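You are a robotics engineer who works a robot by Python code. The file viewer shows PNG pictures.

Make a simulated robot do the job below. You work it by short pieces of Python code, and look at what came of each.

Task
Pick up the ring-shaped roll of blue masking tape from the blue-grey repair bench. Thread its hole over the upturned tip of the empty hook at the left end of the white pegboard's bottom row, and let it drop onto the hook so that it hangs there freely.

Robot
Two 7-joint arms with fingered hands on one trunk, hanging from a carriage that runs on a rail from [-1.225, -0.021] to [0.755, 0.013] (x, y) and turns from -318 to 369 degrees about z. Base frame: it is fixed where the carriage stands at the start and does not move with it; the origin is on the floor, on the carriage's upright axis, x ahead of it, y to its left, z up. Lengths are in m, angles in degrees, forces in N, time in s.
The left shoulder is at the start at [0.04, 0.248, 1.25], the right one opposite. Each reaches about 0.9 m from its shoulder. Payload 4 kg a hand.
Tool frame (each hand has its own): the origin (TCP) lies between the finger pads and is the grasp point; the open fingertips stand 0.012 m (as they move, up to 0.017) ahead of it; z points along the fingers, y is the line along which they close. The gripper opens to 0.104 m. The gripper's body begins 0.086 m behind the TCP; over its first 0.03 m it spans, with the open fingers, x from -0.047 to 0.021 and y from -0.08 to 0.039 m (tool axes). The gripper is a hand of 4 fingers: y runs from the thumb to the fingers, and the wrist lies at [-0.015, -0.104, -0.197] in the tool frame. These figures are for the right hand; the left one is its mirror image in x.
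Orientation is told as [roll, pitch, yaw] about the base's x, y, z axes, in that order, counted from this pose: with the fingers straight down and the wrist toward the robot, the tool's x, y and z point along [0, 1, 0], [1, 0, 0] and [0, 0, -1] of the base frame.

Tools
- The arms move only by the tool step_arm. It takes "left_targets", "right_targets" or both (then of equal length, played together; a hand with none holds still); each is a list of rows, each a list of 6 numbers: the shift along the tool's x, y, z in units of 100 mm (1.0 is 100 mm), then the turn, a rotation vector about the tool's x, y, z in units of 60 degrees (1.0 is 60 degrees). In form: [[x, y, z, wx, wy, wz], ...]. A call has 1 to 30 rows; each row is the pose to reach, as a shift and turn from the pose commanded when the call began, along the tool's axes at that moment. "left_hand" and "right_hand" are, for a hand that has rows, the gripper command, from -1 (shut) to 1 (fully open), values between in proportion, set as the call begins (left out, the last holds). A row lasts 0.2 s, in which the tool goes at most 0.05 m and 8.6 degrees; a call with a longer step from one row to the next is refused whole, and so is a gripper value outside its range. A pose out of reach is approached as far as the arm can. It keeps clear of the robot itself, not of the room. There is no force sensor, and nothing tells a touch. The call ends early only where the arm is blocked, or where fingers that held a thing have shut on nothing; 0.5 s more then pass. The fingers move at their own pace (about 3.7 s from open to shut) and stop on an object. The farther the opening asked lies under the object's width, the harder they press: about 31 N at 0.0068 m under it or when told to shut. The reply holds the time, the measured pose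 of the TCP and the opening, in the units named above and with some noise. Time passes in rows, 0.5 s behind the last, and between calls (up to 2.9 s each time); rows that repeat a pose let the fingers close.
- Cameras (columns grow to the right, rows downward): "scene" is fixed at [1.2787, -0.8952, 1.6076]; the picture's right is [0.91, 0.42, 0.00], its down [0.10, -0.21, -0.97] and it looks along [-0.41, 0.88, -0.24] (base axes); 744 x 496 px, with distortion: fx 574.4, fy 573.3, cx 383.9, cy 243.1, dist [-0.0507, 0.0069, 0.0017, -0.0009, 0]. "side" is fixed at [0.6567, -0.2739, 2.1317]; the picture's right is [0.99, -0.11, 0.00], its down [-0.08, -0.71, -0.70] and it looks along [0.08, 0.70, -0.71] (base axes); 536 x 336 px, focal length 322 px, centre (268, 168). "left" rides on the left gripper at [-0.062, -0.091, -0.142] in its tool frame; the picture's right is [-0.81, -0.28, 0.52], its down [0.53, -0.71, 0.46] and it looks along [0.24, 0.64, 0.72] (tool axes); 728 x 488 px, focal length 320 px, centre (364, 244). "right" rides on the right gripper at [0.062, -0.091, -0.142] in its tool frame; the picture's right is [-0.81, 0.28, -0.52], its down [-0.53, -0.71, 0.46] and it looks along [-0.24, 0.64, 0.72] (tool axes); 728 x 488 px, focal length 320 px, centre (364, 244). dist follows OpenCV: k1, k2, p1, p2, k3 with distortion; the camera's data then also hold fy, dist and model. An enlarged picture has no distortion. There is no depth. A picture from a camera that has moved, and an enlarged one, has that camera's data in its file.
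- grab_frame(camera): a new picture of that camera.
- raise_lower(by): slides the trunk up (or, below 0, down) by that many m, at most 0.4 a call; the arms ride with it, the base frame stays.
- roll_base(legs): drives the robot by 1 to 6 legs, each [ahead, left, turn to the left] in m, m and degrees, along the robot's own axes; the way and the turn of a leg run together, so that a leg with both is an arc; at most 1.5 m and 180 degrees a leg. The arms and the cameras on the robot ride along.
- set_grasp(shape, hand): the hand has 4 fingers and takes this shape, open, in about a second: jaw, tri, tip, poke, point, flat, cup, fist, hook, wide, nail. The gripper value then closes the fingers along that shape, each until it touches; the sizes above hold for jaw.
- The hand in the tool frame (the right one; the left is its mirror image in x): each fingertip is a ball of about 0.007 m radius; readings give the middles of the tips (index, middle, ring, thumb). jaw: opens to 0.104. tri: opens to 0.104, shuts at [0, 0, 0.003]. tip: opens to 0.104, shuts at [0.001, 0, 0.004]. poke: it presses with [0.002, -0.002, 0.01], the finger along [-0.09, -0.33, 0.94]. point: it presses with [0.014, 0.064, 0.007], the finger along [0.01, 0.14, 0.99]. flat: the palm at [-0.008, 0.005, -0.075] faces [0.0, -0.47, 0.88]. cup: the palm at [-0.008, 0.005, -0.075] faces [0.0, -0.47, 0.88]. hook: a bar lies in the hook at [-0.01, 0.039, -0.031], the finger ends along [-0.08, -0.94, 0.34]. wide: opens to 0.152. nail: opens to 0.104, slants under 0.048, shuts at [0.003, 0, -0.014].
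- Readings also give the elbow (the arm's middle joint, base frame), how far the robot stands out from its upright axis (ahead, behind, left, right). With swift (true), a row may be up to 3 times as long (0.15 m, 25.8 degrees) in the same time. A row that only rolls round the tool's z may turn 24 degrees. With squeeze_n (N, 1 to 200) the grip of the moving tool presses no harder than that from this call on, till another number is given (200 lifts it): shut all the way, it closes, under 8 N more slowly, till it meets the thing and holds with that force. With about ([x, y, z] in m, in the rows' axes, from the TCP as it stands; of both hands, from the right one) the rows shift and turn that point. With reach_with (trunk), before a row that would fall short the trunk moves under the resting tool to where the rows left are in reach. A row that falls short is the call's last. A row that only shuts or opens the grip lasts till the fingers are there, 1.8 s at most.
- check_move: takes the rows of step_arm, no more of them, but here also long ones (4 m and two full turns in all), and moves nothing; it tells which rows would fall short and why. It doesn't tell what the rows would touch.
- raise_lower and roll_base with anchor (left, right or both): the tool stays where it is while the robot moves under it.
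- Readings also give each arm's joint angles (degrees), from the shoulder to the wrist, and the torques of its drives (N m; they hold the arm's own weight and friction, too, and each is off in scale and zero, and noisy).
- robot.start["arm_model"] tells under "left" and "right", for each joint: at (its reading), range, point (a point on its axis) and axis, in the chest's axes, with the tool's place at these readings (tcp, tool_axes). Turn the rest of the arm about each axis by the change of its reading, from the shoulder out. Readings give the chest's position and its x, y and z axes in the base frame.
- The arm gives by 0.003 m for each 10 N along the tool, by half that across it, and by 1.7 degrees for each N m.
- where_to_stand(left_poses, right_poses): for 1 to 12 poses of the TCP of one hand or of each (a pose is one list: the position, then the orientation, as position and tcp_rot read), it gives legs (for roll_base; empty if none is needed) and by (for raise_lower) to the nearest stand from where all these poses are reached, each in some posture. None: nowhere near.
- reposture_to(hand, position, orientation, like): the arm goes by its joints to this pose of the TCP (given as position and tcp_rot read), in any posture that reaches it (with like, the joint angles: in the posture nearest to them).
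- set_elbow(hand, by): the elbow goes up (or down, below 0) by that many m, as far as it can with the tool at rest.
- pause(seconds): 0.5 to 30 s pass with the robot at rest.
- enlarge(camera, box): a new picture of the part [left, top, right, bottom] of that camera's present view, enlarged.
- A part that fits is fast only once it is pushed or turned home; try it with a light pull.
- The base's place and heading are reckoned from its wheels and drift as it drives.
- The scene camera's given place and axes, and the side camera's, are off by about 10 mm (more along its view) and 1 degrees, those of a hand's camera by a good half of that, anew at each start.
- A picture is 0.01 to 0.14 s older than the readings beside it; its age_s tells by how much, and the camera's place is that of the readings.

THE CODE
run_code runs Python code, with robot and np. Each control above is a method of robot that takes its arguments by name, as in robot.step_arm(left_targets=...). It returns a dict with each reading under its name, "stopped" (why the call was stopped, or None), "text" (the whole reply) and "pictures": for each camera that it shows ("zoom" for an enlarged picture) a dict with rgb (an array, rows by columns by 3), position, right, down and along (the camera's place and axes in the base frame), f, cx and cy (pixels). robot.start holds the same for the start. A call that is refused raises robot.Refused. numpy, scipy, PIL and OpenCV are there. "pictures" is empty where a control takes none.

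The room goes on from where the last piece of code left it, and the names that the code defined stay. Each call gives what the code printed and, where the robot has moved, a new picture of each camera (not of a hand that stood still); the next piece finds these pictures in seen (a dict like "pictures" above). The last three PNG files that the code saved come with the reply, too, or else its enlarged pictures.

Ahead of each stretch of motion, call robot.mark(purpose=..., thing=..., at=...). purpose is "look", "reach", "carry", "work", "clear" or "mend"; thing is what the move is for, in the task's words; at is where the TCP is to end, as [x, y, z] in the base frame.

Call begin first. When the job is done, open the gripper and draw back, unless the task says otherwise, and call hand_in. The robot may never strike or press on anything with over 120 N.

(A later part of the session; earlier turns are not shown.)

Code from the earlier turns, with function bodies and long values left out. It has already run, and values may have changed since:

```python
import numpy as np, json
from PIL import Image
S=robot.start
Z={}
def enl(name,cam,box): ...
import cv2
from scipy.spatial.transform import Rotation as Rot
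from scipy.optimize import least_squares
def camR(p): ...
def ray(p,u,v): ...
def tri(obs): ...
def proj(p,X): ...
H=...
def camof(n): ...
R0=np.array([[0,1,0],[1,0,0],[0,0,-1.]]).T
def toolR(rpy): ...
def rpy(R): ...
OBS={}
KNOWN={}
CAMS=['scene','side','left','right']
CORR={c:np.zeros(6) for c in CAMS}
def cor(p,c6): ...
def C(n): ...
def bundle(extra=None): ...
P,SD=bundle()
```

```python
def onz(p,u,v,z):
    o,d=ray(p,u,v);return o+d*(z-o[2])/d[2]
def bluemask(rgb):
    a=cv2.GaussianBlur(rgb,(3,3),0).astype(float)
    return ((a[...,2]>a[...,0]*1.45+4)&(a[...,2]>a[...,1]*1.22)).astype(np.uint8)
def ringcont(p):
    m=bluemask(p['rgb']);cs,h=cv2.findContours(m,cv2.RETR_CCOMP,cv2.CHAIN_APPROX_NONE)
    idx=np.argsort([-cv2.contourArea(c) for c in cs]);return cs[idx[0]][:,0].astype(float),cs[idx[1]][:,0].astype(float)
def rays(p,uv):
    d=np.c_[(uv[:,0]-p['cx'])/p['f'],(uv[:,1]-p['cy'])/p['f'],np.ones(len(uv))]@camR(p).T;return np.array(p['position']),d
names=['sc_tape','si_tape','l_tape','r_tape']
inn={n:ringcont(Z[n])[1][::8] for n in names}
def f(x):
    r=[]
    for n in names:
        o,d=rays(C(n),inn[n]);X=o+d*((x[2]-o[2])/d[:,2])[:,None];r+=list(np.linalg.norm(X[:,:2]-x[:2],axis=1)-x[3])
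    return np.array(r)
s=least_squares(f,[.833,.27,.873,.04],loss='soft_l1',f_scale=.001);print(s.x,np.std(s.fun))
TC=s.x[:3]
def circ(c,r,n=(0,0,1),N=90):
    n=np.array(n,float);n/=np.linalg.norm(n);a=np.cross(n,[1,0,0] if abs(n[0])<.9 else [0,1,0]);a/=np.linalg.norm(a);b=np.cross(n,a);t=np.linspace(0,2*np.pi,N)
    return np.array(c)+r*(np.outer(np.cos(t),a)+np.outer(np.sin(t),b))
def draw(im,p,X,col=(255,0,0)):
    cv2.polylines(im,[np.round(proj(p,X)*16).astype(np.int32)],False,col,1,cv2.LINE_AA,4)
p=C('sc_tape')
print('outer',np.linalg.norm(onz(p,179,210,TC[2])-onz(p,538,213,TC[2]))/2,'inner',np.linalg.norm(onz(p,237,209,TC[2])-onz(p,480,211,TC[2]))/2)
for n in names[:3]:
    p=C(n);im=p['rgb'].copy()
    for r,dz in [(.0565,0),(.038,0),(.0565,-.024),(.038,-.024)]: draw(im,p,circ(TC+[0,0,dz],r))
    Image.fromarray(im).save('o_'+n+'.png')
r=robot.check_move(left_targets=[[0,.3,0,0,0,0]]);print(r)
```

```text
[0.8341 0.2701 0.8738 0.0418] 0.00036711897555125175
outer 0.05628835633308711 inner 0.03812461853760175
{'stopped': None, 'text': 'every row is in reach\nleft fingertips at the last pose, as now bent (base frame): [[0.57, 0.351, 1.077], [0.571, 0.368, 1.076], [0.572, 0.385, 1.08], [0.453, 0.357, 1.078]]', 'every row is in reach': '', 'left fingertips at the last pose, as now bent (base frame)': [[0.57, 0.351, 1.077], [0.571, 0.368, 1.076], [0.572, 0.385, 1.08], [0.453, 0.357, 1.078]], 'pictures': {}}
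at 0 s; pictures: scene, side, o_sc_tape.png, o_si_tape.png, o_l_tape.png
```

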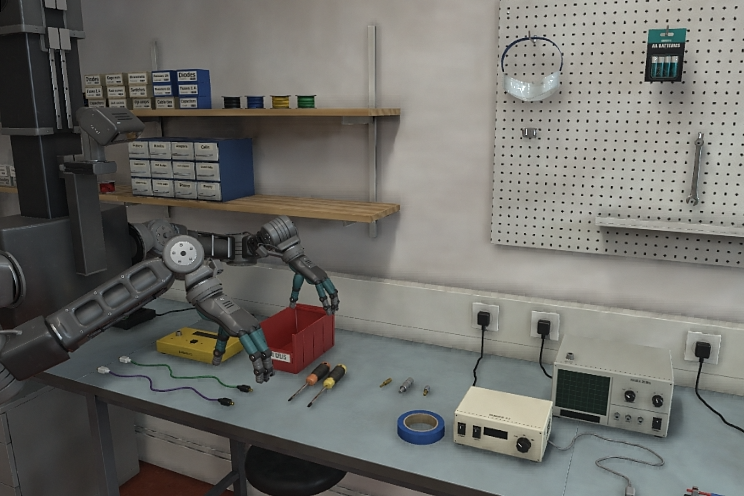

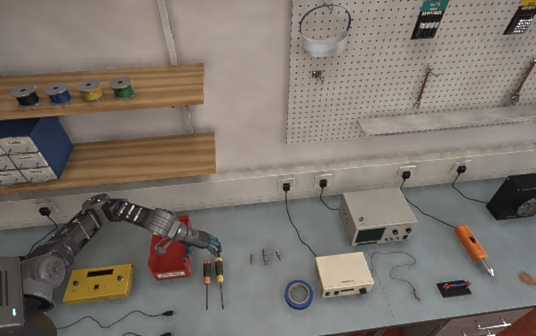

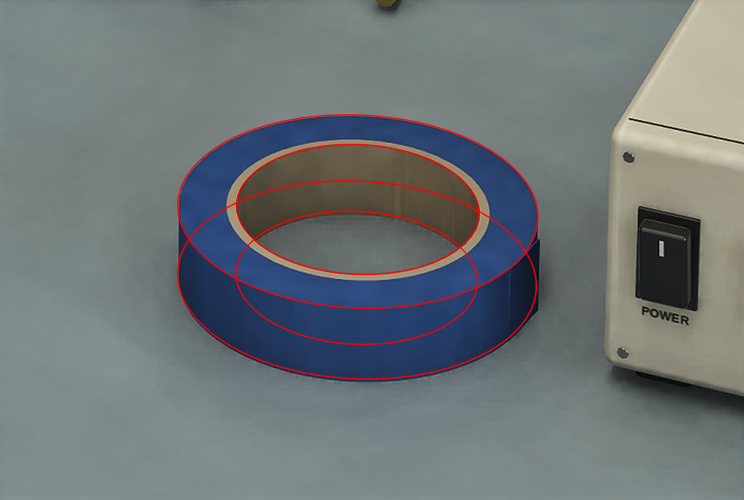

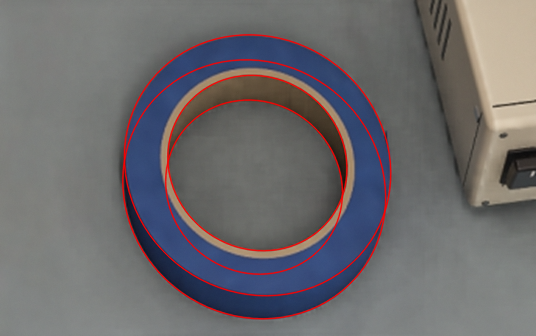

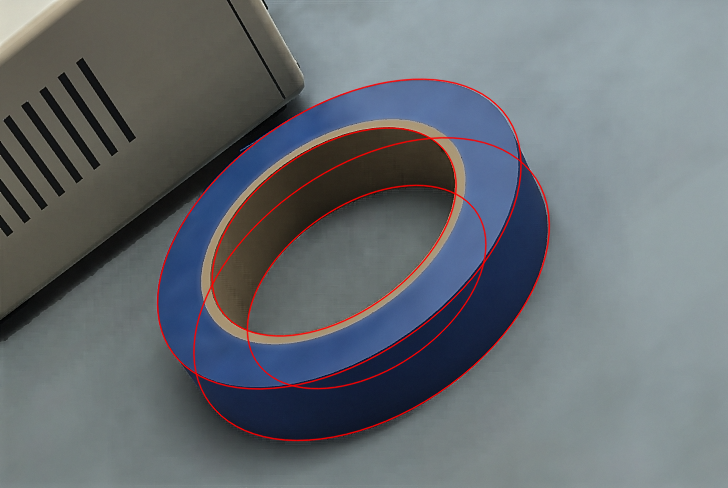

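```python
AM=S['arm_model']
def fk(q,h='left'):
    m=AM[h];R=np.eye(3);t=np.zeros(3);pts=[];axs=[]
    for i in range(7):
        p=np.array(m['point'][i]);a=np.array(m['axis'][i]);a=a/np.linalg.norm(a)
        pts.append(R@p+t);axs.append(R@a)
        Ri=cv2.Rodrigues(a*np.radians(q[i]-m['at'][i]))[0]
        t=t+R@(p-Ri@p);R=R@Ri
    return R@np.array(m['tcp'])+t,R@np.array(m['tool_axes']).T,np.array(pts),np.array(axs)
LIM=np.array(AM['left']['range']);MID=LIM.mean(1);HALF=(LIM[:,1]-LIM[:,0])/2
def ik(q,p,R,chest,null=0.,it=30):
    q=np.array(q,float)
    for k in range(it):
        pp,RR,pts,axs=fk(q);e=np.r_[p-chest-pp,cv2.Rodrigues(R@RR.T)[0].ravel()*.3]
        J=np.vstack([np.cross(axs,pp-pts).T,axs.T*.3]);Ji=J.T@np.linalg.inv(J@J.T+1e-5*np.eye(6))
        dq=Ji@e
        if k<it-5: dq=dq-null*(np.eye(7)-Ji@J)@(((q-MID)/HALF)**3)
        dq*=min(1,.3/max(1e-9,np.abs(dq).max()))
        q=np.clip(q+np.degrees(dq),LIM[:,0]+1,LIM[:,1]-1)
        if null==0 and np.linalg.norm(e)<1e-5:break
    return q,np.linalg.norm(e),pts+chest
WALL=Rot.from_euler('z',1.0,degrees=True).as_matrix()
def hangR(phi):
    y=np.array([np.cos(np.radians(phi)),0,np.sin(np.radians(phi))]);z=np.array([0,1.,0]);return WALL@np.c_[np.cross(y,z),y,z]
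def slerp(Ra,Rb,s): return Ra@Rot.from_rotvec(Rot.from_matrix(Ra.T@Rb).as_rotvec()*s).as_matrix()
print('goggles',tri([(C('sc_board'),316,188),(C('si_board2'),225,191)]))
q0=np.array(S['left_joint angles'])
for bx in (.45,.55,.65):
  for yaw in (-75,-90):
    ch=np.array([bx,.017*bx,1.25]);Rg=toolR([0,0,yaw]);pg=np.r_[TC[:2],.864]+Rg[:,1]*.047
    p0=np.array(S['left_position'])+[bx,.017*bx,0];q=q0
    for s_ in np.linspace(0,1,15): q,e,pts=ik(q,p0+(pg-p0)*s_,slerp(R0,Rg,s_),ch,.05)
    print('bx',bx,'yaw',yaw,'grasp',q.round(),round(e,4),'elbow',pts[3].round(3))
    qg=q
    if yaw==-90:
      for dz in (0,.15,.3):
        for phi in (0,-45,-90,-135,-180):
            Rh=hangR(phi);ph=np.array([.9565,.765,1.53])+Rh[:,1]*.047;q=qg;mq=0
            for s_ in np.linspace(0,1,15):
                q,e,pts=ik(q,pg+(ph-pg)*s_,slerp(Rg,Rh,s_),ch+[0,0,dz*s_],.05);mq=max(mq,np.abs((q-MID)/HALF).max())
            print('     dz',dz,'phi',phi,q.round(),round(e,4),'elbow',pts[3].round(3),'wr',pts[5].round(3),round(mq,2))
```

```text
goggles (array([0.9584, 0.7551, 1.6205]), [0.0015, 0.0015])
bx 0.45 yaw -75 grasp [ 19.  66. -41. 119.  84. -54. -42.] 0.0 elbow [0.559 0.545 1.116]
bx 0.45 yaw -90 grasp [ 20.  63. -41. 116.  90. -63. -58.] 0.0 elbow [0.568 0.536 1.104]
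     dz 0 phi 0 [-17. 124.  28.  68.  43. -52. -22.] 0.0 elbow [0.574 0.516 1.427] wr [0.903 0.567 1.545] 0.8
     dz 0 phi -45 [112.  55. -60.  53.  20. -86. -93.] 0.0 elbow [0.678 0.505 1.342] wr [0.93  0.567 1.581] 0.94
     dz 0 phi -90 [ 125.   44.  -90.   31.   29.  -99. -126.] 0.0 elbow [0.7   0.458 1.396] wr [0.975 0.568 1.587] 0.99
     dz 0 phi -135 [ 123.   31. -116.    8.   34. -103. -165.] 0.0053 elbow [0.723 0.426 1.401] wr [1.007 0.566 1.557] 0.99
     dz 0 phi -180 [ 132.   37. -146.   31.   38. -109. -171.] 0.1275 elbow [0.706 0.437 1.413] wr [1.017 0.56  1.525] 0.99
     dz 0.15 phi 0 [ 53.  68. -16.  86.   1. -64. -41.] 0.0 elbow [0.613 0.553 1.345] wr [0.903 0.567 1.545] 0.8
     dz 0.15 phi -45 [ 83.  70. -50.  77.  23. -85. -77.] 0.0 elbow [0.626 0.552 1.403] wr [0.93  0.567 1.581] 0.84
     dz 0.15 phi -90 [ 104.   64.  -80.   64.   30. -104. -109.] 0.0 elbow [0.653 0.534 1.448] wr [0.975 0.568 1.587] 0.99
     dz 0.15 phi -135 [ 124.   56. -123.   55.   41. -114. -138.] 0.007 elbow [0.668 0.509 1.502] wr [1.011 0.569 1.56 ] 0.99
     dz 0.15 phi -180 [ 131.   50. -146.   57.   37. -114. -171.] 0.0528 elbow [0.673 0.493 1.528] wr [1.02  0.56  1.527] 0.99
     dz 0.3 phi 0 [ 34.  80. -28.  91.  -4. -60.  -8.] 0.0 elbow [0.552 0.573 1.507] wr [0.903 0.567 1.545] 0.79
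     dz 0.3 phi -45 [ 53.  75. -41.  85.  20. -76. -60.] 0.0 elbow [0.585 0.565 1.509] wr [0.93  0.567 1.581] 0.72
     dz 0.3 phi -90 [ 81.  70. -71.  74.  31. -98. -95.] 0.0 elbow [0.626 0.552 1.538] wr [0.975 0.568 1.587] 0.92
     dz 0.3 phi -135 [ 103.   63. -109.   63.   38. -113. -125.] 0.0 elbow [0.661 0.532 1.579] wr [1.011 0.569 1.56 ] 0.99
     dz 0.3 phi -180 [ 117.   53. -146.   61.   45. -114. -156.] 0.0403 elbow [0.688 0.504 1.623] wr [1.021 0.564 1.521] 0.99
bx 0.55 yaw -75 grasp [ 10.  83. -46. 135.  79. -37. -34.] 0.0 elbow [0.621 0.577 1.195]
bx 0.55 yaw -90 grasp [ 12.  80. -46. 133.  89. -46. -54.] 0.0 elbow [0.627 0.574 1.181]
     dz 0 phi 0 [ 12. 110.  16.  88.  37. -62. -31.] 0.0 elbow [0.594 0.559 1.373] wr [0.903 0.567 1.545] 0.99
     dz 0 phi -45 [  2. 123.  15.  77.  66. -75. -72.] 0.0 elbow [0.612 0.525 1.434] wr [0.93  0.567 1.581] 0.96
     dz 0 phi -90 [  -8.  132.   13.   67.   77.  -94. -108.] 0.0 elbow [0.652 0.492 1.467] wr [0.975 0.568 1.587] 0.9
     dz 0 phi -135 [ 157.   55. -144.   63.   44. -114. -152.] 0.0404 elbow [0.691 0.515 1.423] wr [1.012 0.568 1.56 ] 0.99
     dz 0 phi -180 [ 162.   54. -146.   69.   26. -114. -171.] 0.1887 elbow [0.676 0.509 1.438] wr [0.998 0.531 1.582] 0.99
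     dz 0.15 phi 0 [ 60. 101. -42. 104.  19. -63. -19.] 0.0 elbow [0.566 0.58  1.44 ] wr [0.903 0.567 1.545] 0.99
     dz 0.15 phi -45 [ 19. 111.  -8.  97.  51. -73. -57.] 0.0 elbow [0.583 0.562 1.516] wr [0.93  0.567 1.581] 0.95
     dz 0.15 phi -90 [ -1. 124.  -2.  88.  71. -88. -90.] 0.0 elbow [0.625 0.526 1.581] wr [0.975 0.568 1.587] 0.88
     dz 0.15 phi -135 [ 152.   72. -141.   83.   38. -114. -137.] 0.069 elbow [0.667 0.561 1.489] wr [1.012 0.565 1.562] 0.99
     dz 0.15 phi -180 [ 155.   70. -146.   86.   17. -114. -171.] 0.1629 elbow [0.667 0.557 1.503] wr [1.014 0.545 1.564] 0.99
     dz 0.3 phi 0 [ 51. 105. -59. 110.   1. -61.  11.] 0.0 elbow [0.554 0.578 1.599] wr [0.903 0.567 1.545] 0.99
     dz 0.3 phi -45 [ 27. 106. -33. 105.  36. -68. -40.] 0.0 elbow [0.58  0.575 1.625] wr [0.93  0.567 1.581] 0.93
     dz 0.3 phi -90 [ -7. 117. -10.  97.  62. -81. -74.] 0.0 elbow [0.637 0.55  1.686] wr [0.975 0.568 1.587] 0.86
     dz 0.3 phi -135 [ 104.   83. -104.   90.   32. -114. -125.] 0.0503 elbow [0.659 0.576 1.56 ] wr [1.012 0.567 1.561] 0.99
     dz 0.3 phi -180 [ 134.   75. -146.   89.   24. -114. -160.] 0.1281 elbow [0.679 0.567 1.6  ] wr [1.024 0.555 1.528] 0.99
bx 0.65 yaw -75 grasp [-53.  37.  13. 143.  62. -69. -55.] 0.0465 elbow [0.505 0.461 1.073]
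bx 0.65 yaw -90 grasp [-50.  46.  11. 143.  69. -72. -64.] 0.0303 elbow [0.54  0.497 1.085]
     dz 0 phi 0 [  1.  86.  55. 101.  28. -78. -58.] 0.0 elbow [0.708 0.585 1.251] wr [0.903 0.567 1.545] 0.99
     dz 0 phi -45 [  -3.   96.   54.   93.   40. -100.  -90.] 0.0 elbow [0.711 0.58  1.305] wr [0.93  0.567 1.581] 0.99
     dz 0 phi -90 [  19.  125.    2.   85.   69. -102. -110.] 0.0 elbow [0.66  0.526 1.435] wr [0.975 0.568 1.587] 0.99
     dz 0 phi -135 [  10.  141.  -12.   84.   74. -107. -140.] 0.0 elbow [0.678 0.469 1.499] wr [1.011 0.569 1.56 ] 0.99
     dz 0 phi -180 [   6.  146.  -22.   90.   60. -109. -171.] 0.0228 elbow [0.689 0.45  1.514] wr [1.019 0.576 1.504] 0.99
     dz 0.15 phi 0 [ -5.  60.  56. 118.  14. -73. -60.] 0.0 elbow [0.696 0.553 1.259] wr [0.903 0.567 1.545] 0.99
     dz 0.15 phi -45 [-14.  72.  59. 112.  28. -97. -88.] 0.0 elbow [0.687 0.577 1.325] wr [0.93  0.567 1.581] 0.99
     dz 0.15 phi -90 [ -33.   82.   69.  105.   30. -114. -116.] 0.0274 elbow [0.69  0.585 1.38 ] wr [0.975 0.568 1.588] 0.99
     dz 0.15 phi -135 [ -32.   86.   61.  104.   11. -114. -157.] 0.1441 elbow [0.705 0.585 1.396] wr [1.013 0.553 1.565] 0.99
     dz 0.15 phi -180 [  -0.  146.  -30.  104.   67. -108. -150.] 0.0001 elbow [0.717 0.454 1.66 ] wr [1.017 0.569 1.515] 0.99
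     dz 0.3 phi 0 [ -5.  33.  51. 124.   1. -57. -66.] 0.0 elbow [0.685 0.456 1.291] wr [0.903 0.567 1.545] 0.99
     dz 0.3 phi -45 [-20.  52.  52. 120.  14. -85. -85.] 0.0 elbow [0.647 0.53  1.374] wr [0.93  0.567 1.581] 0.99
     dz 0.3 phi -90 [ -31.   66.   52.  114.   21. -109. -107.] 0.0 elbow [0.651 0.566 1.448] wr [0.975 0.568 1.587] 0.99
     dz 0.3 phi -135 [ -55.   78.   62.  109.   21. -114. -133.] 0.0848 elbow [0.664 0.582 1.514] wr [1.013 0.564 1.562] 0.99
     dz 0.3 phi -180 [ -17.  138.  -31.  107.   70. -105. -129.] 0.0 elbow [0.782 0.486 1.765] wr [1.017 0.569 1.515] 0.99
at 0 s; pictures: none, as the robot has not moved
```

```python
HK=np.array([.9565,.767,1.535])
def boxd(p,lo,hi): return np.linalg.norm(np.maximum(0,np.maximum(np.array(lo)-p,p-np.array(hi))))
def shelfd(p): return min(boxd(p,[-1,.565,1.28],[.557,.8,1.302]),boxd(p,[-1,.565,1.58],[.557,.8,1.602]),boxd(p,[.43,.58,1.25],[.48,.8,1.28]))
def armd(pts): return min(shelfd(a+(b-a)*s) for a,b in[(pts[1],pts[3]),(pts[3],pts[5])] for s in np.linspace(0,1,9))
_,_,pts,_=fk(q0);L1=np.linalg.norm(pts[3]-pts[1]);L2=np.linalg.norm(pts[5]-pts[3]);print(L1,L2)
def worst(sh,w):
    d=np.linalg.norm(w-sh);a=(L1**2-L2**2+d*d)/(2*d);r=np.sqrt(max(0,L1**2-a*a));u=(w-sh)/d
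    return min(shelfd(e) for e in circ(sh+u*a,r,u,40)),d
def bez(Ps,s):
    Ps=[np.array(p,float) for p in Ps]
    while len(Ps)>1: Ps=[a+(b-a)*s for a,b in zip(Ps,Ps[1:])]
    return Ps[0]
Rg=toolR([0,0,-85]);pg=np.r_[TC[:2],.868]+Rg[:,1]*.0472
Rh=hangR(-40);ph=HK+Rh[:,1]*.05;pp=ph-Rh[:,2]*.085
for bx in (.40,.43,.46):
    ch=np.array([bx,.017*bx,1.25]);p0=np.array(S['left_position'])+[bx,.017*bx,0];q=q0
    for s_ in np.linspace(0,1,10): q,e,pts=ik(q,p0+(pg-p0)*s_,slerp(R0,Rg,s_),ch,.02)
    print('bx',bx)
    for s_ in list(np.linspace(0,1,11))+[2]:
        p=bez([pg,pg+[0,0,.25],[1.10,.36,1.25],[1.02,.52,1.503],pp],s_) if s_<=1 else ph
        q,e,pts=ik(q,p,slerp(Rg,Rh,np.clip((s_-.1)/.85,0,1)),ch,.02)
        print('  ',round(s_,1),p.round(3),q.round(),round(e,3),pts[3].round(3),round(armd(pts),3),np.round(worst(pts[1],pts[5]),3))
print(robot.where_to_stand(left_poses=[list(map(float,np.r_[pg,rpy(Rg)])),list(map(float,np.r_[pp,rpy(Rh)])),list(map(float,np.r_[ph,rpy(Rh)]))])['text'])
enl('sc_elb','scene',[90,170,400,300])
```

```text
0.3258421238375112 0.35282691172114755
bx 0.4
   0.0 [0.838 0.223 0.868] [ 23.  55. -38. 107.  87. -68. -55.] 0.0 [0.542 0.511 1.076] 0.189 [0.077 0.45 ]
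   0.1 [0.852 0.231 0.962] [ 32.  58. -35. 111.  93. -76. -49.] 0.0 [0.561 0.52  1.105] 0.171 [0.048 0.435]
   0.2 [0.883 0.252 1.046] [ 48.  57. -38. 111.  88. -86. -39.] 0.0 [0.6   0.517 1.14 ] 0.151 [0.043 0.433]
   0.3 [0.922 0.285 1.125] [ 65.  54. -44. 105.  83. -97. -37.] 0.0 [0.639 0.504 1.183] 0.14 [0.065 0.462]
   0.4 [0.961 0.328 1.2  ] [  81.   50.  -51.   95.   77. -105.  -40.] 0.0 [0.666 0.489 1.232] 0.14 [0.097 0.503]
   0.5 [0.992 0.377 1.272] [  94.   47.  -58.   84.   69. -109.  -47.] 0.0 [0.679 0.474 1.281] 0.15 [0.127 0.545]
   0.6 [1.012 0.433 1.34 ] [ 104.   44.  -65.   73.   60. -109.  -56.] 0.0 [0.682 0.461 1.323] 0.161 [0.153 0.58 ]
   0.7 [1.02  0.492 1.402] [ 111.   42.  -70.   64.   50. -106.  -64.] 0.0 [0.678 0.452 1.354] 0.17 [0.169 0.605]
   0.8 [1.018 0.554 1.453] [ 116.   42.  -74.   58.   41. -101.  -71.] 0.0 [0.67  0.452 1.37 ] 0.17 [0.173 0.62 ]
   0.9 [1.008 0.618 1.489] [117.  45. -76.  56.  31. -94. -74.] 0.0 [0.66  0.463 1.371] 0.158 [0.16  0.625]
   1.0 [0.996 0.683 1.503] [117.  48. -75.  52.  26. -87. -78.] 0.0 [0.65  0.475 1.366] 0.144 [0.144 0.634]
   2 [0.995 0.768 1.503] [119.  43. -73.  30.  25. -72. -88.] 0.0 [0.66  0.456 1.382] 0.166 [0.169 0.668]
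bx 0.43
   0.0 [0.838 0.223 0.868] [ 18.  59. -36. 113.  86. -65. -54.] 0.0 [0.551 0.524 1.084] 0.181 [0.082 0.423]
   0.1 [0.852 0.231 0.962] [ 27.  62. -32. 117.  94. -74. -48.] 0.0 [0.569 0.534 1.113] 0.164 [0.049 0.406]
   0.2 [0.883 0.252 1.046] [ 44.  61. -35. 118.  89. -85. -37.] 0.0 [0.609 0.53  1.142] 0.146 [0.047 0.404]
   0.3 [0.922 0.285 1.125] [ 62.  57. -41. 111.  85. -97. -34.] 0.0 [0.651 0.517 1.179] 0.141 [0.067 0.433]
   0.4 [0.961 0.328 1.2  ] [  78.   54.  -48.  102.   79. -106.  -37.] 0.0 [0.681 0.503 1.227] 0.144 [0.097 0.475]
   0.5 [0.992 0.377 1.272] [  92.   51.  -56.   91.   71. -111.  -44.] 0.0 [0.695 0.49  1.275] 0.152 [0.125 0.518]
   0.6 [1.012 0.433 1.34 ] [ 103.   48.  -63.   81.   62. -112.  -53.] 0.0 [0.697 0.479 1.317] 0.159 [0.149 0.554]
   0.7 [1.02  0.492 1.402] [ 111.   47.  -69.   73.   52. -110.  -62.] 0.0 [0.692 0.473 1.347] 0.164 [0.162 0.58 ]
   0.8 [1.018 0.554 1.453] [ 116.   48.  -73.   68.   42. -105.  -69.] 0.0 [0.683 0.475 1.363] 0.161 [0.163 0.596]
   0.9 [1.008 0.618 1.489] [117.  50. -75.  66.  32. -98. -73.] 0.0 [0.671 0.486 1.363] 0.147 [0.148 0.602]
   1.0 [0.996 0.683 1.503] [117.  54. -75.  62.  27. -91. -78.] 0.0 [0.659 0.499 1.356] 0.13 [0.13  0.611]
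   2 [0.995 0.768 1.503] [118.  52. -72.  46.  25. -79. -86.] 0.0 [0.663 0.494 1.362] 0.138 [0.138 0.646]
bx 0.46
   0.0 [0.838 0.223 0.868] [ 12.  63. -33. 119.  86. -63. -52.] 0.0 [0.56  0.536 1.095] 0.173 [0.09  0.397]
   0.1 [0.852 0.231 0.962] [ 21.  66. -28. 123.  94. -71. -46.] 0.0 [0.577 0.547 1.125] 0.15 [0.054 0.377]
   0.2 [0.883 0.252 1.046] [ 39.  65. -31. 124.  90. -84. -35.] 0.0 [0.617 0.542 1.147] 0.141 [0.053 0.374]
   0.3 [0.922 0.285 1.125] [ 58.  60. -37. 117.  87. -97. -31.] 0.0 [0.663 0.529 1.177] 0.145 [0.072 0.404]
   0.4 [0.961 0.328 1.2  ] [  75.   57.  -45.  108.   81. -107.  -34.] 0.0 [0.696 0.515 1.222] 0.151 [0.1   0.447]
   0.5 [0.992 0.377 1.272] [  91.   54.  -54.   98.   74. -112.  -41.] 0.0 [0.71  0.505 1.271] 0.157 [0.127 0.491]
   0.6 [1.012 0.433 1.34 ] [ 104.   53.  -64.   88.   66. -114.  -49.] 0.0 [0.71  0.497 1.315] 0.16 [0.148 0.529]
   0.7 [1.02  0.492 1.402] [ 112.   51.  -70.   80.   55. -112.  -59.] 0.0 [0.705 0.492 1.343] 0.162 [0.158 0.556]
   0.8 [1.018 0.554 1.453] [ 117.   52.  -74.   76.   44. -108.  -67.] 0.0 [0.694 0.494 1.358] 0.157 [0.157 0.572]
   0.9 [1.008 0.618 1.489] [ 118.   55.  -76.   74.   34. -102.  -73.] 0.0 [0.681 0.505 1.357] 0.142 [0.144 0.578]
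   1.0 [0.996 0.683 1.503] [118.  59. -75.  70.  28. -95. -77.] 0.0 [0.667 0.518 1.348] 0.124 [0.123 0.588]
   2 [0.995 0.768 1.503] [118.  58. -72.  56.  27. -83. -86.] 0.0 [0.668 0.517 1.349] 0.125 [0.124 0.625]
legs: [[0.5106, 0.0088, 0.0]]
by: 0.1
sc_elb (500, 744, 3) {'position': [1.2787, -0.8952, 1.6076], 'right': [0.9084, 0.418, 0.0], 'down': [0.0988, -0.2148, -0.9716], 'along': [-0.4062, 0.8827, -0.2365], 'f': 1361.6, 'cx': 705.7, 'cy': 270.2, 'age_s': 0.065}
at 0 s; pictures: scene, side, sc_elb.png
```

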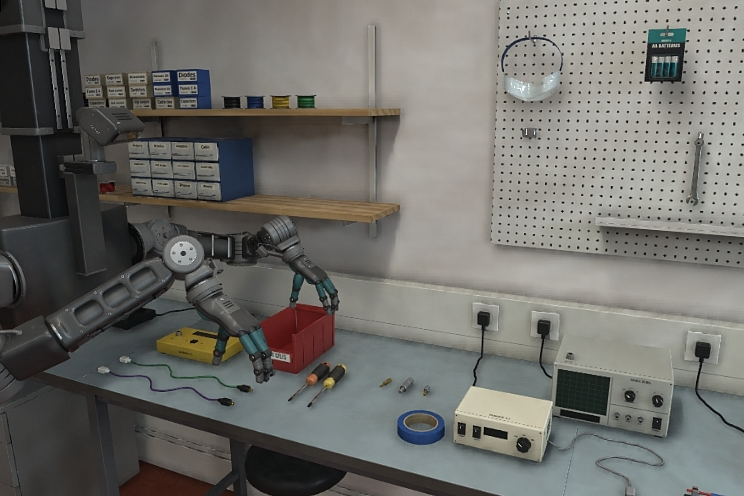

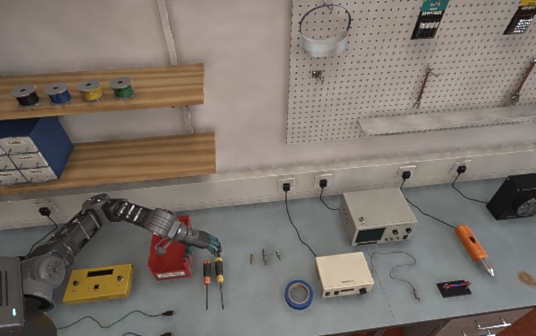

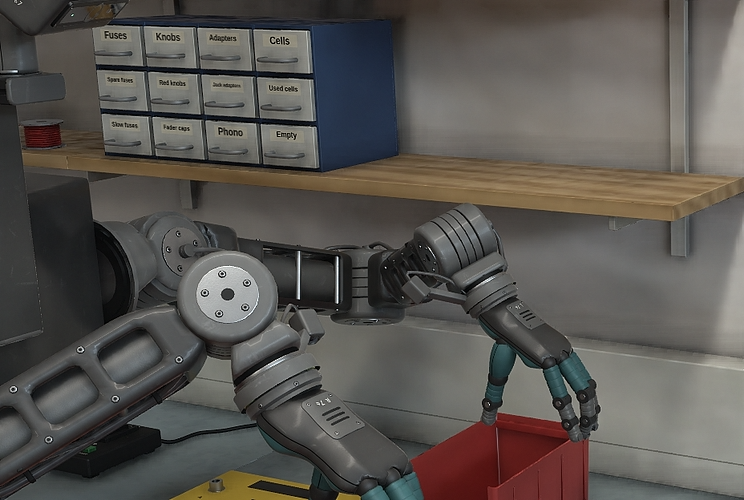

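```python
def show(r):
    global LAST;LAST=r
    print({k:r[k] for k in r if k.startswith('left') or k in('stopped','time','chest position','robot x, y, heading','stands out')})
    print('elbow-shelf',round(shelfd(np.array(r['left_elbow'])),3))
robot.mark(purpose='reach',thing='roll of blue masking tape',at=[float(v) for v in pg])
r=robot.roll_base(legs=[[0.43,0.0074,0]]);show(r);print(r['text'])
```

```text
{'stopped': None, 'time': 2.9, 'left_position': [0.9056, 0.3688, 1.0805], 'left_tcp_rot': [-0.1, -0.1, 0.4], 'left_grip_width': 0.1037, 'left_shape': 'jaw', 'left_fingertips': [[-0.0064, 0.0575, 0.0034], [0.0106, 0.0594, 0.0042], [0.0284, 0.0604, 0.0], [0.0006, -0.0595, 0.0012]], 'left_joint angles': [17.0, 70.7, -4.7, 126.4, 59.9, -81.4, 36.0], 'left_joint torques': [9.56, 10.08, 8.69, 1.98, -0.44, 0.53, -0.18], 'left_elbow': [0.5243, 0.5612, 1.1525], 'robot x, y, heading': [0.4229, 0.0095, 0.5], 'stands out': [0.703, 0.094, 0.634, 0.465], 'chest position': [0.4277, 0.0079, 1.2499]}
elbow-shelf 0.109
time: 2.9
left_position: [0.9056, 0.3688, 1.0805]
left_tcp_rot: [-0.1, -0.1, 0.4]
left_grip_width: 0.1037
left_shape: jaw
left_fingertips: [[-0.0064, 0.0575, 0.0034], [0.0106, 0.0594, 0.0042], [0.0284, 0.0604, 0.0], [0.0006, -0.0595, 0.0012]]
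left_joint angles: [17.0, 70.7, -4.7, 126.4, 59.9, -81.4, 36.0]
left_joint torques: [9.56, 10.08, 8.69, 1.98, -0.44, 0.53, -0.18]
left_elbow: [0.5243, 0.5612, 1.1525]
right_position: [1.0541, -0.0969, 1.1431]
right_tcp_rot: [0.1, 0.1, 0.6]
right_grip_width: 0.1036
right_shape: jaw
right_fingertips: [[0.0056, 0.0582, 0.0027], [-0.0116, 0.0588, 0.0036], [-0.0277, 0.0589, 0.0005], [-0.0001, -0.0592, 0.0019]]
right_joint angles: [76.6, 29.4, -58.8, 94.1, -132.1, 93.1, -128.8]
right_joint torques: [12.45, 2.37, 10.69, -1.86, -0.29, -0.54, 0.06]
right_elbow: [0.7617, -0.3737, 1.199]
trunk travel left (down, up): [-0.372, 0.391]
robot x, y, heading: [0.4229, 0.0095, 0.5]
stands out: [0.703, 0.094, 0.634, 0.465]
chest position: [0.4277, 0.0079, 1.2499]
chest axes: [[1.0, 0.0092, 0.0003], [-0.0092, 1.0, 0.0], [-0.0003, 0.0, 1.0]]
at 3 s; pictures: scene, right, left, side
```

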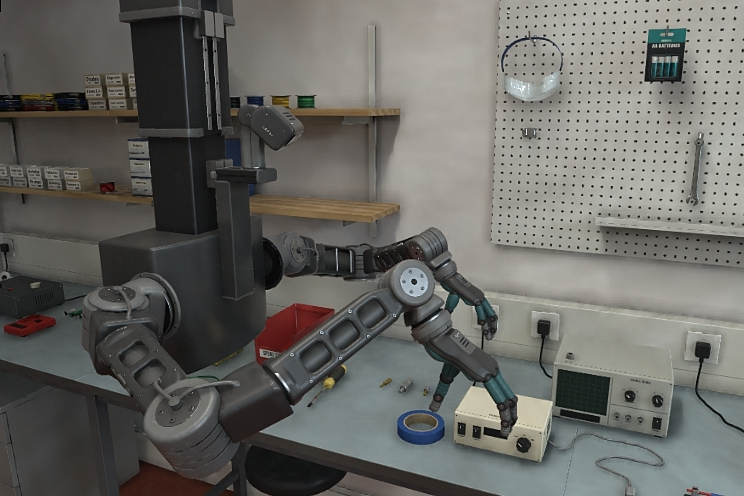

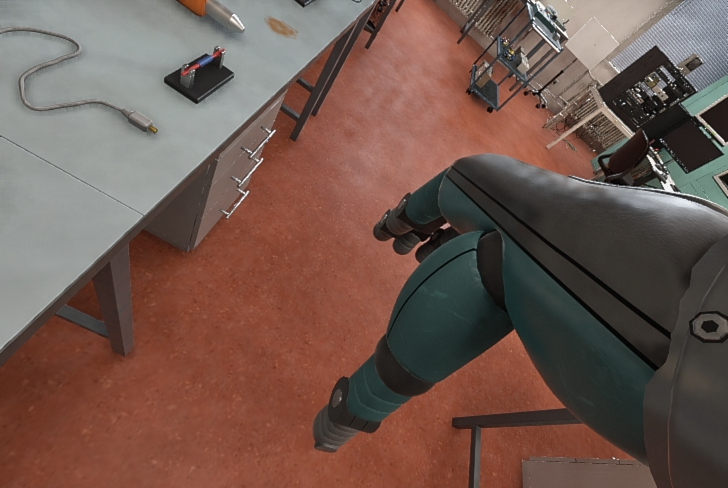

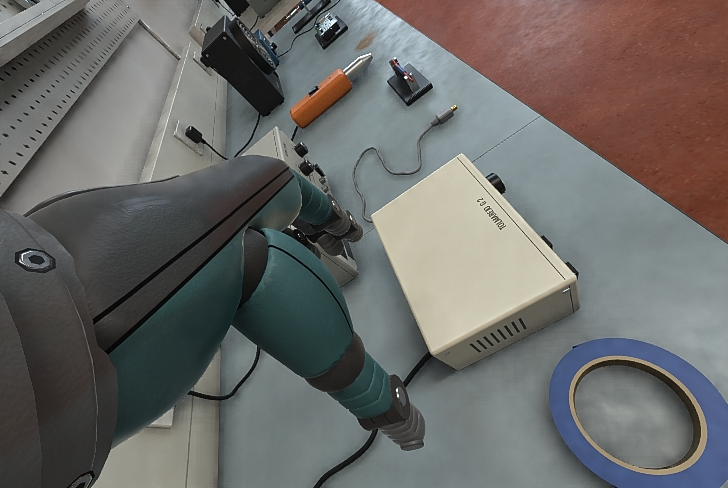

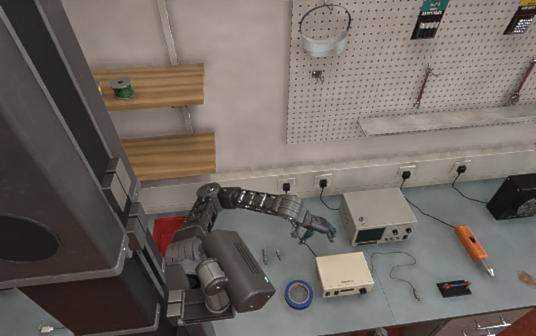

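```python
Z['l_1']=seen['left']
def fitring(n,z=None):
    p=C(n);uv=ringcont(p)[1][::3];o,d=rays(p,uv)
    def f(x):
        zz=x[2] if z is None else z;rr=.0418 if z is None else x[2]
        X=o+d*((zz-o[2])/d[:,2])[:,None];return np.linalg.norm(X[:,:2]-x[:2],axis=1)-rr
    s=least_squares(f,[.834,.27,.874 if z is None else .042],loss='soft_l1',f_scale=.001);return s.x,np.std(s.fun)
print(fitring('l_1'),fitring('l_1',.874))
enl('l_psu2','left',[420,140,620,330])
p=C('l_psu2');print(proj(p,P['lnL']),proj(p,P['lnR']))
CMD=[np.array(r['left_position']),toolR([0,0,0.5])]
def rows(poses):
    p0,Rc=CMD
    return [[float(v) for v in np.r_[Rc.T@(p-p0)/.1,np.degrees(Rot.from_matrix(Rc.T@R).as_rotvec())/60]] for p,R in poses]
def steps(poses):
    a=[tuple(CMD)]+list(poses)
    return max(np.linalg.norm(y[0]-x[0]) for x,y in zip(a,a[1:])),max(np.degrees(Rot.from_matrix(x[1].T@y[1]).magnitude()) for x,y in zip(a,a[1:]))
def go(poses,**kw):
    r=robot.step_arm(left_targets=rows(poses),**kw);CMD[:]=[np.array(poses[-1][0]),poses[-1][1]];show(r)
    print('err',np.array(r['left_position'])-CMD[0],np.degrees(Rot.from_matrix(toolR(r['left_tcp_rot'])@CMD[1].T).as_rotvec()));return r
def ease(n,a=.25):
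    t=(np.arange(n)+.5)/n;v=np.minimum(1,np.minimum(t,1-t)/a);return np.cumsum(v)/v.sum()
pre=pg+[0,0,.055]
path=[(bez([CMD[0],pre+[0,0,.10],pre],s_),slerp(CMD[1],Rg,s_)) for s_ in ease(14)]
print(steps(path));print(robot.check_move(left_targets=rows(path+[(pg,Rg)]))['text'])
carry=[(bez([pg,pg+[0,0,.25],[1.10,.36,1.25],[1.02,.52,1.503],pp],s_),slerp(Rg,Rh,np.clip((s_-.1)/.85,0,1))) for s_ in np.linspace(.1,1,10)]
print(robot.check_move(left_targets=rows(path+[(pg,Rg)]+carry+[(ph,Rh)]))['text'])
```

```text
(array([0.8341, 0.2719, 0.8781]), np.float64(0.00020204080879515017)) (array([0.8343, 0.2714, 0.0423]), np.float64(0.00020443867895979427))
l_psu2 (488, 728, 3) {'position': [0.8149, 0.3066, 1.2227], 'right': [-0.2675, -0.812, -0.5187], 'down': [-0.7172, 0.5273, -0.4557], 'along': [0.6436, 0.2501, -0.7234], 'f': 821.6, 'cx': -36.7, 'cy': 267.1, 'age_s': 0.074}
[[480.305  354.9669]] [[203.053   41.8176]]
(np.float64(0.028056894671190356), np.float64(8.087837837837851))
every row is in reach
left fingertips at the last pose, as now bent (base frame): [[0.837, 0.165, 0.865], [0.854, 0.165, 0.864], [0.871, 0.166, 0.868], [0.833, 0.282, 0.866]]
every row is in reach
left fingertips at the last pose, as now bent (base frame): [[1.035, 0.771, 1.461], [1.046, 0.773, 1.473], [1.058, 0.769, 1.486], [0.949, 0.769, 1.541]]
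at 3 s; pictures: scene, side, l_psu2.png
```

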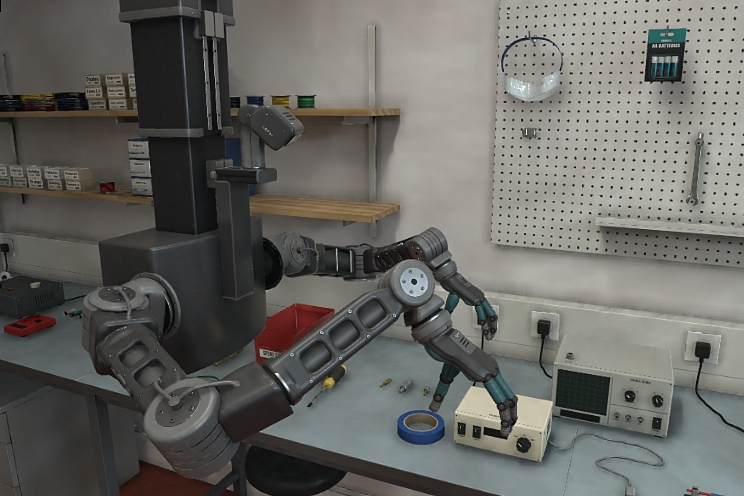

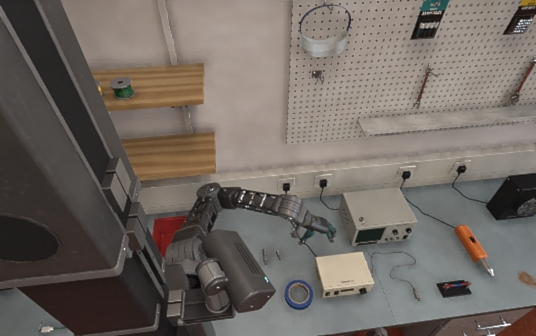

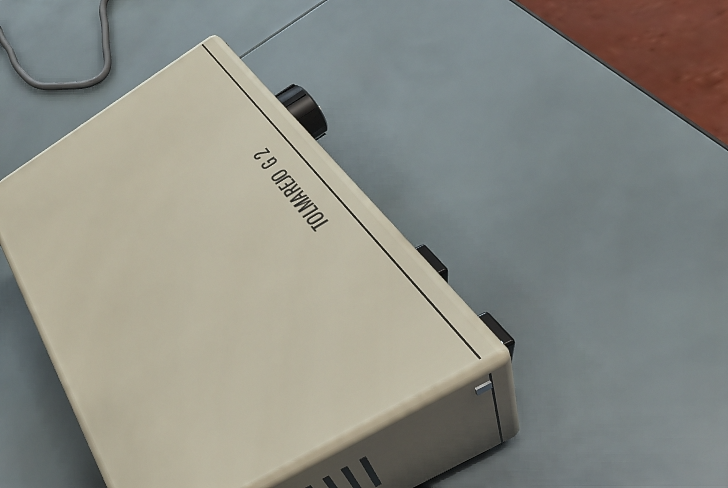

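```python
pg=np.array([.8342,.2712,.868])+Rg[:,1]*.0472;pre=pg+[0,0,.05]
path=[(bez([CMD[0],pre+[0,0,.10],pre],s_),slerp(CMD[1],Rg,s_)) for s_ in ease(14)]
robot.mark(purpose='reach',thing='roll of blue masking tape',at=[float(v) for v in pg])
r=go(path,left_hand=0.0)
```

```text
{'stopped': None, 'time': 6.0, 'left_position': [0.8386, 0.2244, 0.9168], 'left_tcp_rot': [0.2, 0.0, -84.9], 'left_grip_width': 0.0512, 'left_shape': 'jaw', 'left_fingertips': [[-0.0063, 0.0331, 0.0041], [0.0114, 0.0333, 0.0041], [0.0271, 0.0344, 0.0], [-0.0006, -0.0343, 0.0029]], 'left_joint angles': [17.5, 55.5, -26.5, 116.5, 85.8, -74.8, -49.8], 'left_joint torques': [10.05, 7.46, 8.02, 4.92, 0.32, 0.46, -0.13], 'left_elbow': [0.5499, 0.5195, 1.0732], "left joints allow a turn about the tool's z of": [160.0, -150.0], 'robot x, y, heading': [0.4233, 0.0095, 0.5], 'stands out': [0.703, 0.094, 0.591, 0.465], 'chest position': [0.4278, 0.0079, 1.2499]}
elbow-shelf 0.2
err [ 0.0003  0.0002 -0.0012] [ 0.0176 -0.1992  0.1   ]
at 6 s; pictures: scene, left, side
```

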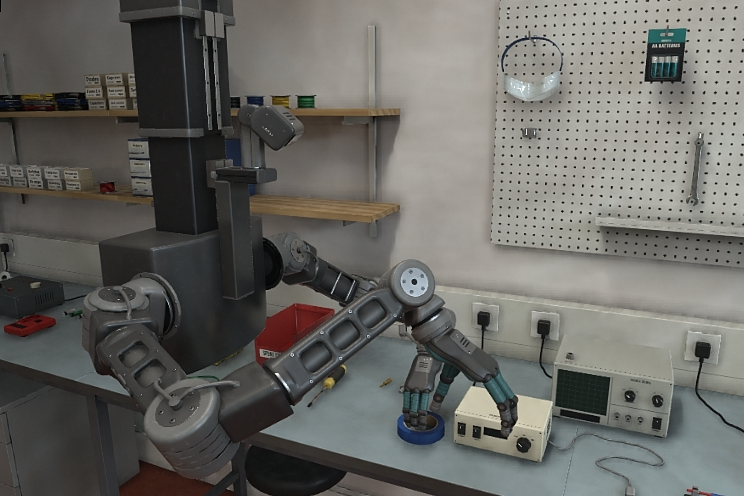

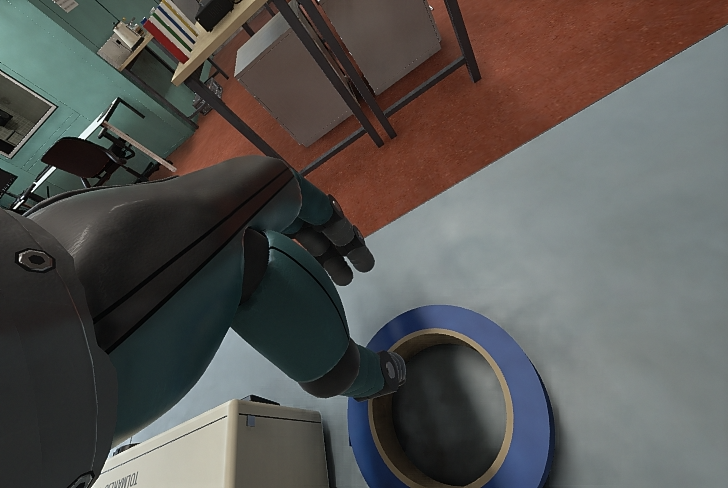

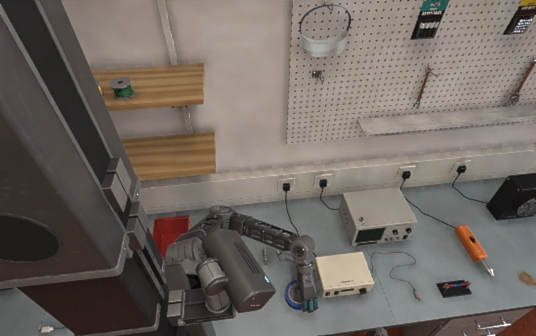

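```python
Z['l_2']=seen['left']
def tips(r=None):
    r=r or LAST;return np.array(r['left_position'])+np.array(r['left_fingertips'])@toolR(r['left_tcp_rot']).T
def overlay(n,c,nrm,extra=()):
    p=C(n);im=np.clip(255*(p['rgb']/255.)**.7,0,255).astype(np.uint8);nrm=np.array(nrm,float)
    for rr,dz in [(.0563,0),(.0415,0),(.038,-.024)]: draw(im,p,circ(c+nrm*dz,rr,nrm))
    for t in tips():
        u=proj(p,t)[0];cv2.circle(im,tuple(int(round(v)) for v in u),int(p['f']*.007/((t-p['position'])@p['along'])),(0,255,0),1)
    for X in extra: draw(im,p,X,(255,255,0))
    Image.fromarray(im).save(n+'.png')
enl('l_2z','left',[250,220,620,488]);enl('sc_2z','scene',[370,375,480,450])
for n in('l_2z','sc_2z'): overlay(n,np.array([.8342,.2712,.874]),[0,0,1])
```

```text
l_2z (488, 728, 3) {'position': [0.7671, 0.3097, 1.0592], 'right': [-0.8307, 0.2017, -0.5189], 'down': [0.4676, 0.7587, -0.4536], 'along': [0.3022, -0.6194, -0.7246], 'f': 582.5, 'cx': 234.7, 'cy': 43.7, 'age_s': 0.084}
sc_2z (500, 744, 3) {'position': [1.2787, -0.8952, 1.6076], 'right': [0.9084, 0.418, 0.0], 'down': [0.0988, -0.2148, -0.9716], 'along': [-0.4062, 0.8827, -0.2365], 'f': 3770.8, 'cx': 99.6, 'cy': -869.2, 'age_s': 0.082}
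at 6 s; pictures: l_2z.png, sc_2z.png
```

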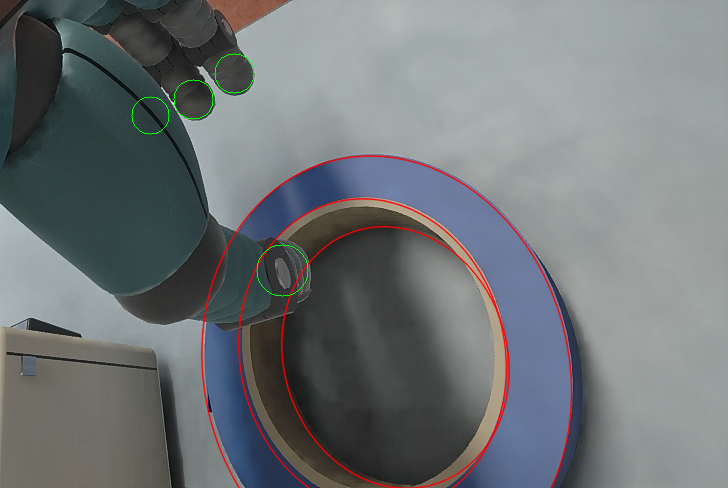

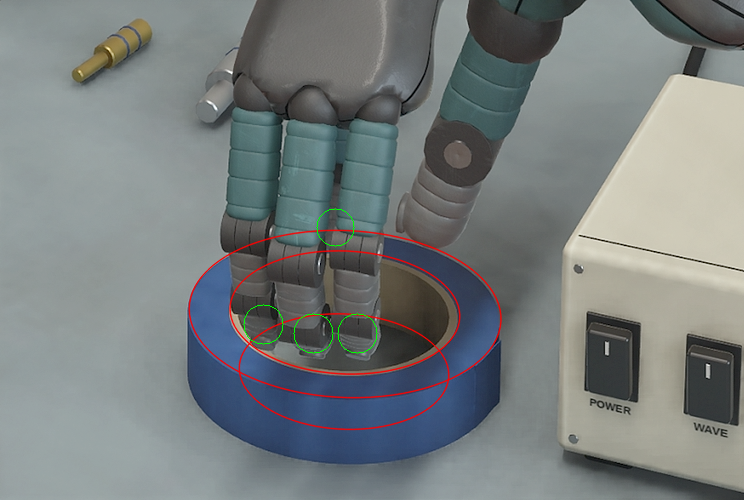

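```python
pg=np.array([.8328,.2712,.8665])+Rg[:,1]*.0472
robot.mark(purpose='reach',thing='roll of blue masking tape',at=[float(v) for v in pg])
p0=CMD[0].copy()
r=go([(p0+(pg-p0)*s_,Rg) for s_ in (.35,.7,.92,1)])
if r['stopped'] is None:
    r=go([(pg,Rg)],left_hand=-1.0)
print(r['text'])
```

```text
{'stopped': None, 'time': 7.2, 'left_position': [0.8384, 0.2238, 0.8653], 'left_tcp_rot': [0.1, 0.0, -84.8], 'left_grip_width': 0.0512, 'left_shape': 'jaw', 'left_fingertips': [[-0.0063, 0.0331, 0.0041], [0.0114, 0.0333, 0.0041], [0.0271, 0.0344, 0.0], [-0.0006, -0.0343, 0.0029]], 'left_joint angles': [14.2, 53.4, -29.1, 112.3, 82.6, -70.6, -54.5], 'left_joint torques': [9.84, 7.43, 7.82, 5.53, 0.35, 0.41, -0.17], 'left_elbow': [0.5391, 0.5069, 1.0589], "left joints allow a turn about the tool's z of": [150.0, -170.0], 'robot x, y, heading': [0.4233, 0.0095, 0.5], 'stands out': [0.703, 0.094, 0.583, 0.465], 'chest position': [0.4279, 0.0079, 1.2499]}
elbow-shelf 0.213
err [ 0.0015 -0.0004 -0.0012] [ 0.0089 -0.0996  0.2   ]
{'stopped': None, 'time': 9.7, 'left_position': [0.8384, 0.2236, 0.8655], 'left_tcp_rot': [0.2, -0.1, -84.7], 'left_grip_width': 0.0092, 'left_shape': 'jaw', 'left_fingertips': [[-0.0064, 0.0119, 0.0031], [0.0109, 0.0112, 0.0047], [0.026, 0.006, -0.0002], [-0.0015, -0.0118, 0.0016]], 'left_joint angles': [14.1, 53.5, -29.0, 112.3, 82.6, -70.6, -54.5], 'left_joint torques': [10.17, 6.77, 7.98, 5.12, 0.48, 0.33, -0.21], 'left_elbow': [0.5376, 0.509, 1.0572], "left joints allow a turn about the tool's z of": [150.0, -170.0], 'robot x, y, heading': [0.4233, 0.0095, 0.5], 'stands out': [0.703, 0.094, 0.583, 0.465], 'chest position': [0.4278, 0.0078, 1.2499]}
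elbow-shelf 0.213
err [ 0.0015 -0.0006 -0.001 ] [-0.0816 -0.2082  0.3002]
time: 9.7
left_position: [0.8384, 0.2236, 0.8655]
left_tcp_rot: [0.2, -0.1, -84.7]
left_grip_width: 0.0092
left_shape: jaw
left_fingertips: [[-0.0064, 0.0119, 0.0031], [0.0109, 0.0112, 0.0047], [0.026, 0.006, -0.0002], [-0.0015, -0.0118, 0.0016]]
left_joint angles: [14.1, 53.5, -29.0, 112.3, 82.6, -70.6, -54.5]
left_joint torques: [10.17, 6.77, 7.98, 5.12, 0.48, 0.33, -0.21]
left_elbow: [0.5376, 0.509, 1.0572]
right_position: [1.0542, -0.0971, 1.1429]
right_tcp_rot: [0.1, 0.1, 0.5]
right_grip_width: 0.1036
right_shape: jaw
right_fingertips: [[0.0056, 0.0582, 0.0027], [-0.0116, 0.0588, 0.0036], [-0.0277, 0.0589, 0.0005], [-0.0001, -0.0592, 0.0019]]
right_joint angles: [76.6, 29.4, -58.8, 94.1, -132.0, 93.1, -128.8]
right_joint torques: [12.39, 1.62, 10.48, -1.69, -0.28, -0.59, 0.07]
right_elbow: [0.762, -0.3727, 1.1963]
left joints allow a turn about the tool's z of: [150.0, -170.0]
trunk travel left (down, up): [-0.372, 0.391]
robot x, y, heading: [0.4233, 0.0095, 0.5]
stands out: [0.703, 0.094, 0.583, 0.465]
chest position: [0.4278, 0.0078, 1.2499]
chest axes: [[1.0, 0.0092, 0.0], [-0.0092, 1.0, 0.0], [0.0, 0.0, 1.0]]
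at 10 s; pictures: scene, left, side
```

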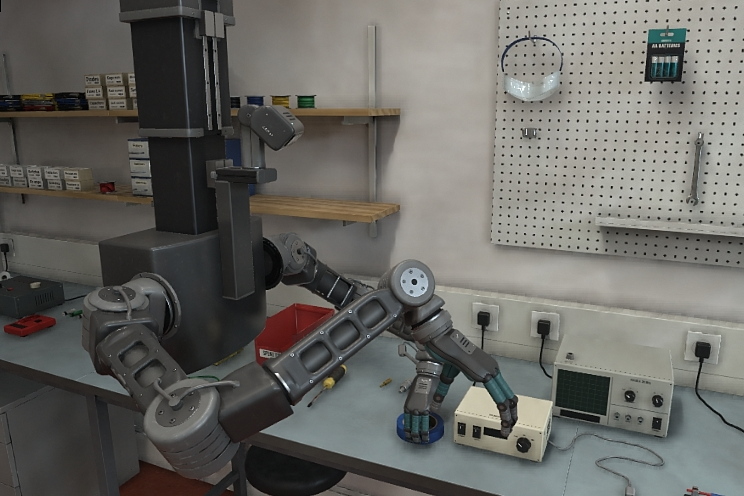

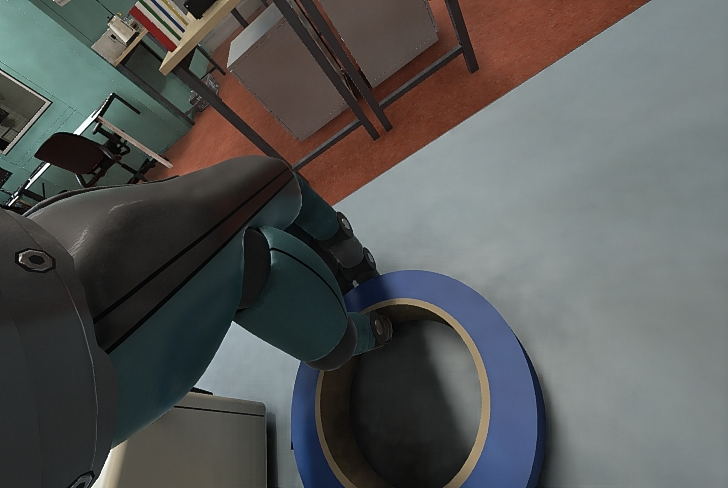

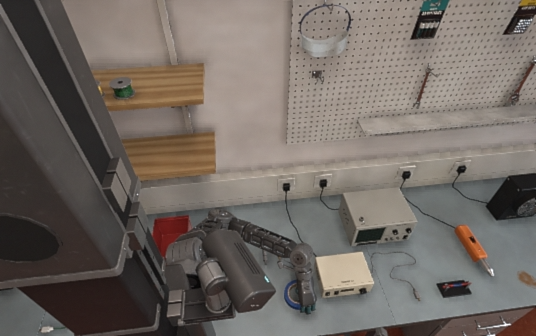

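```python
Z['l_3']=seen['left']
enl('l_3z','left',[250,220,620,488]);enl('sc_3z','scene',[370,385,480,460]);enl('si_3z','side',[270,272,330,316])
```

```text
l_3z (488, 728, 3) {'position': [0.7669, 0.3091, 1.0069], 'right': [-0.8304, 0.2006, -0.5197], 'down': [0.4677, 0.7579, -0.4549], 'along': [0.3025, -0.6208, -0.7232], 'f': 582.5, 'cx': 234.7, 'cy': 43.7, 'age_s': 0.084}
sc_3z (500, 744, 3) {'position': [1.2787, -0.8952, 1.6076], 'right': [0.9084, 0.418, 0.0], 'down': [0.0988, -0.2148, -0.9716], 'along': [-0.4062, 0.8827, -0.2365], 'f': 3762.4, 'cx': 100.0, 'cy': -933.1, 'age_s': 0.082}
si_3z (336, 536, 3) {'position': [0.6567, -0.2739, 2.1317], 'right': [0.9943, -0.107, 0.0], 'down': [-0.076, -0.7068, -0.7033], 'along': [0.0752, 0.6993, -0.7108], 'f': 2455.2, 'cx': 23.6, 'cy': -794.2, 'age_s': 0.087}
at 10 s; pictures: l_3z.png, sc_3z.png, si_3z.png
```

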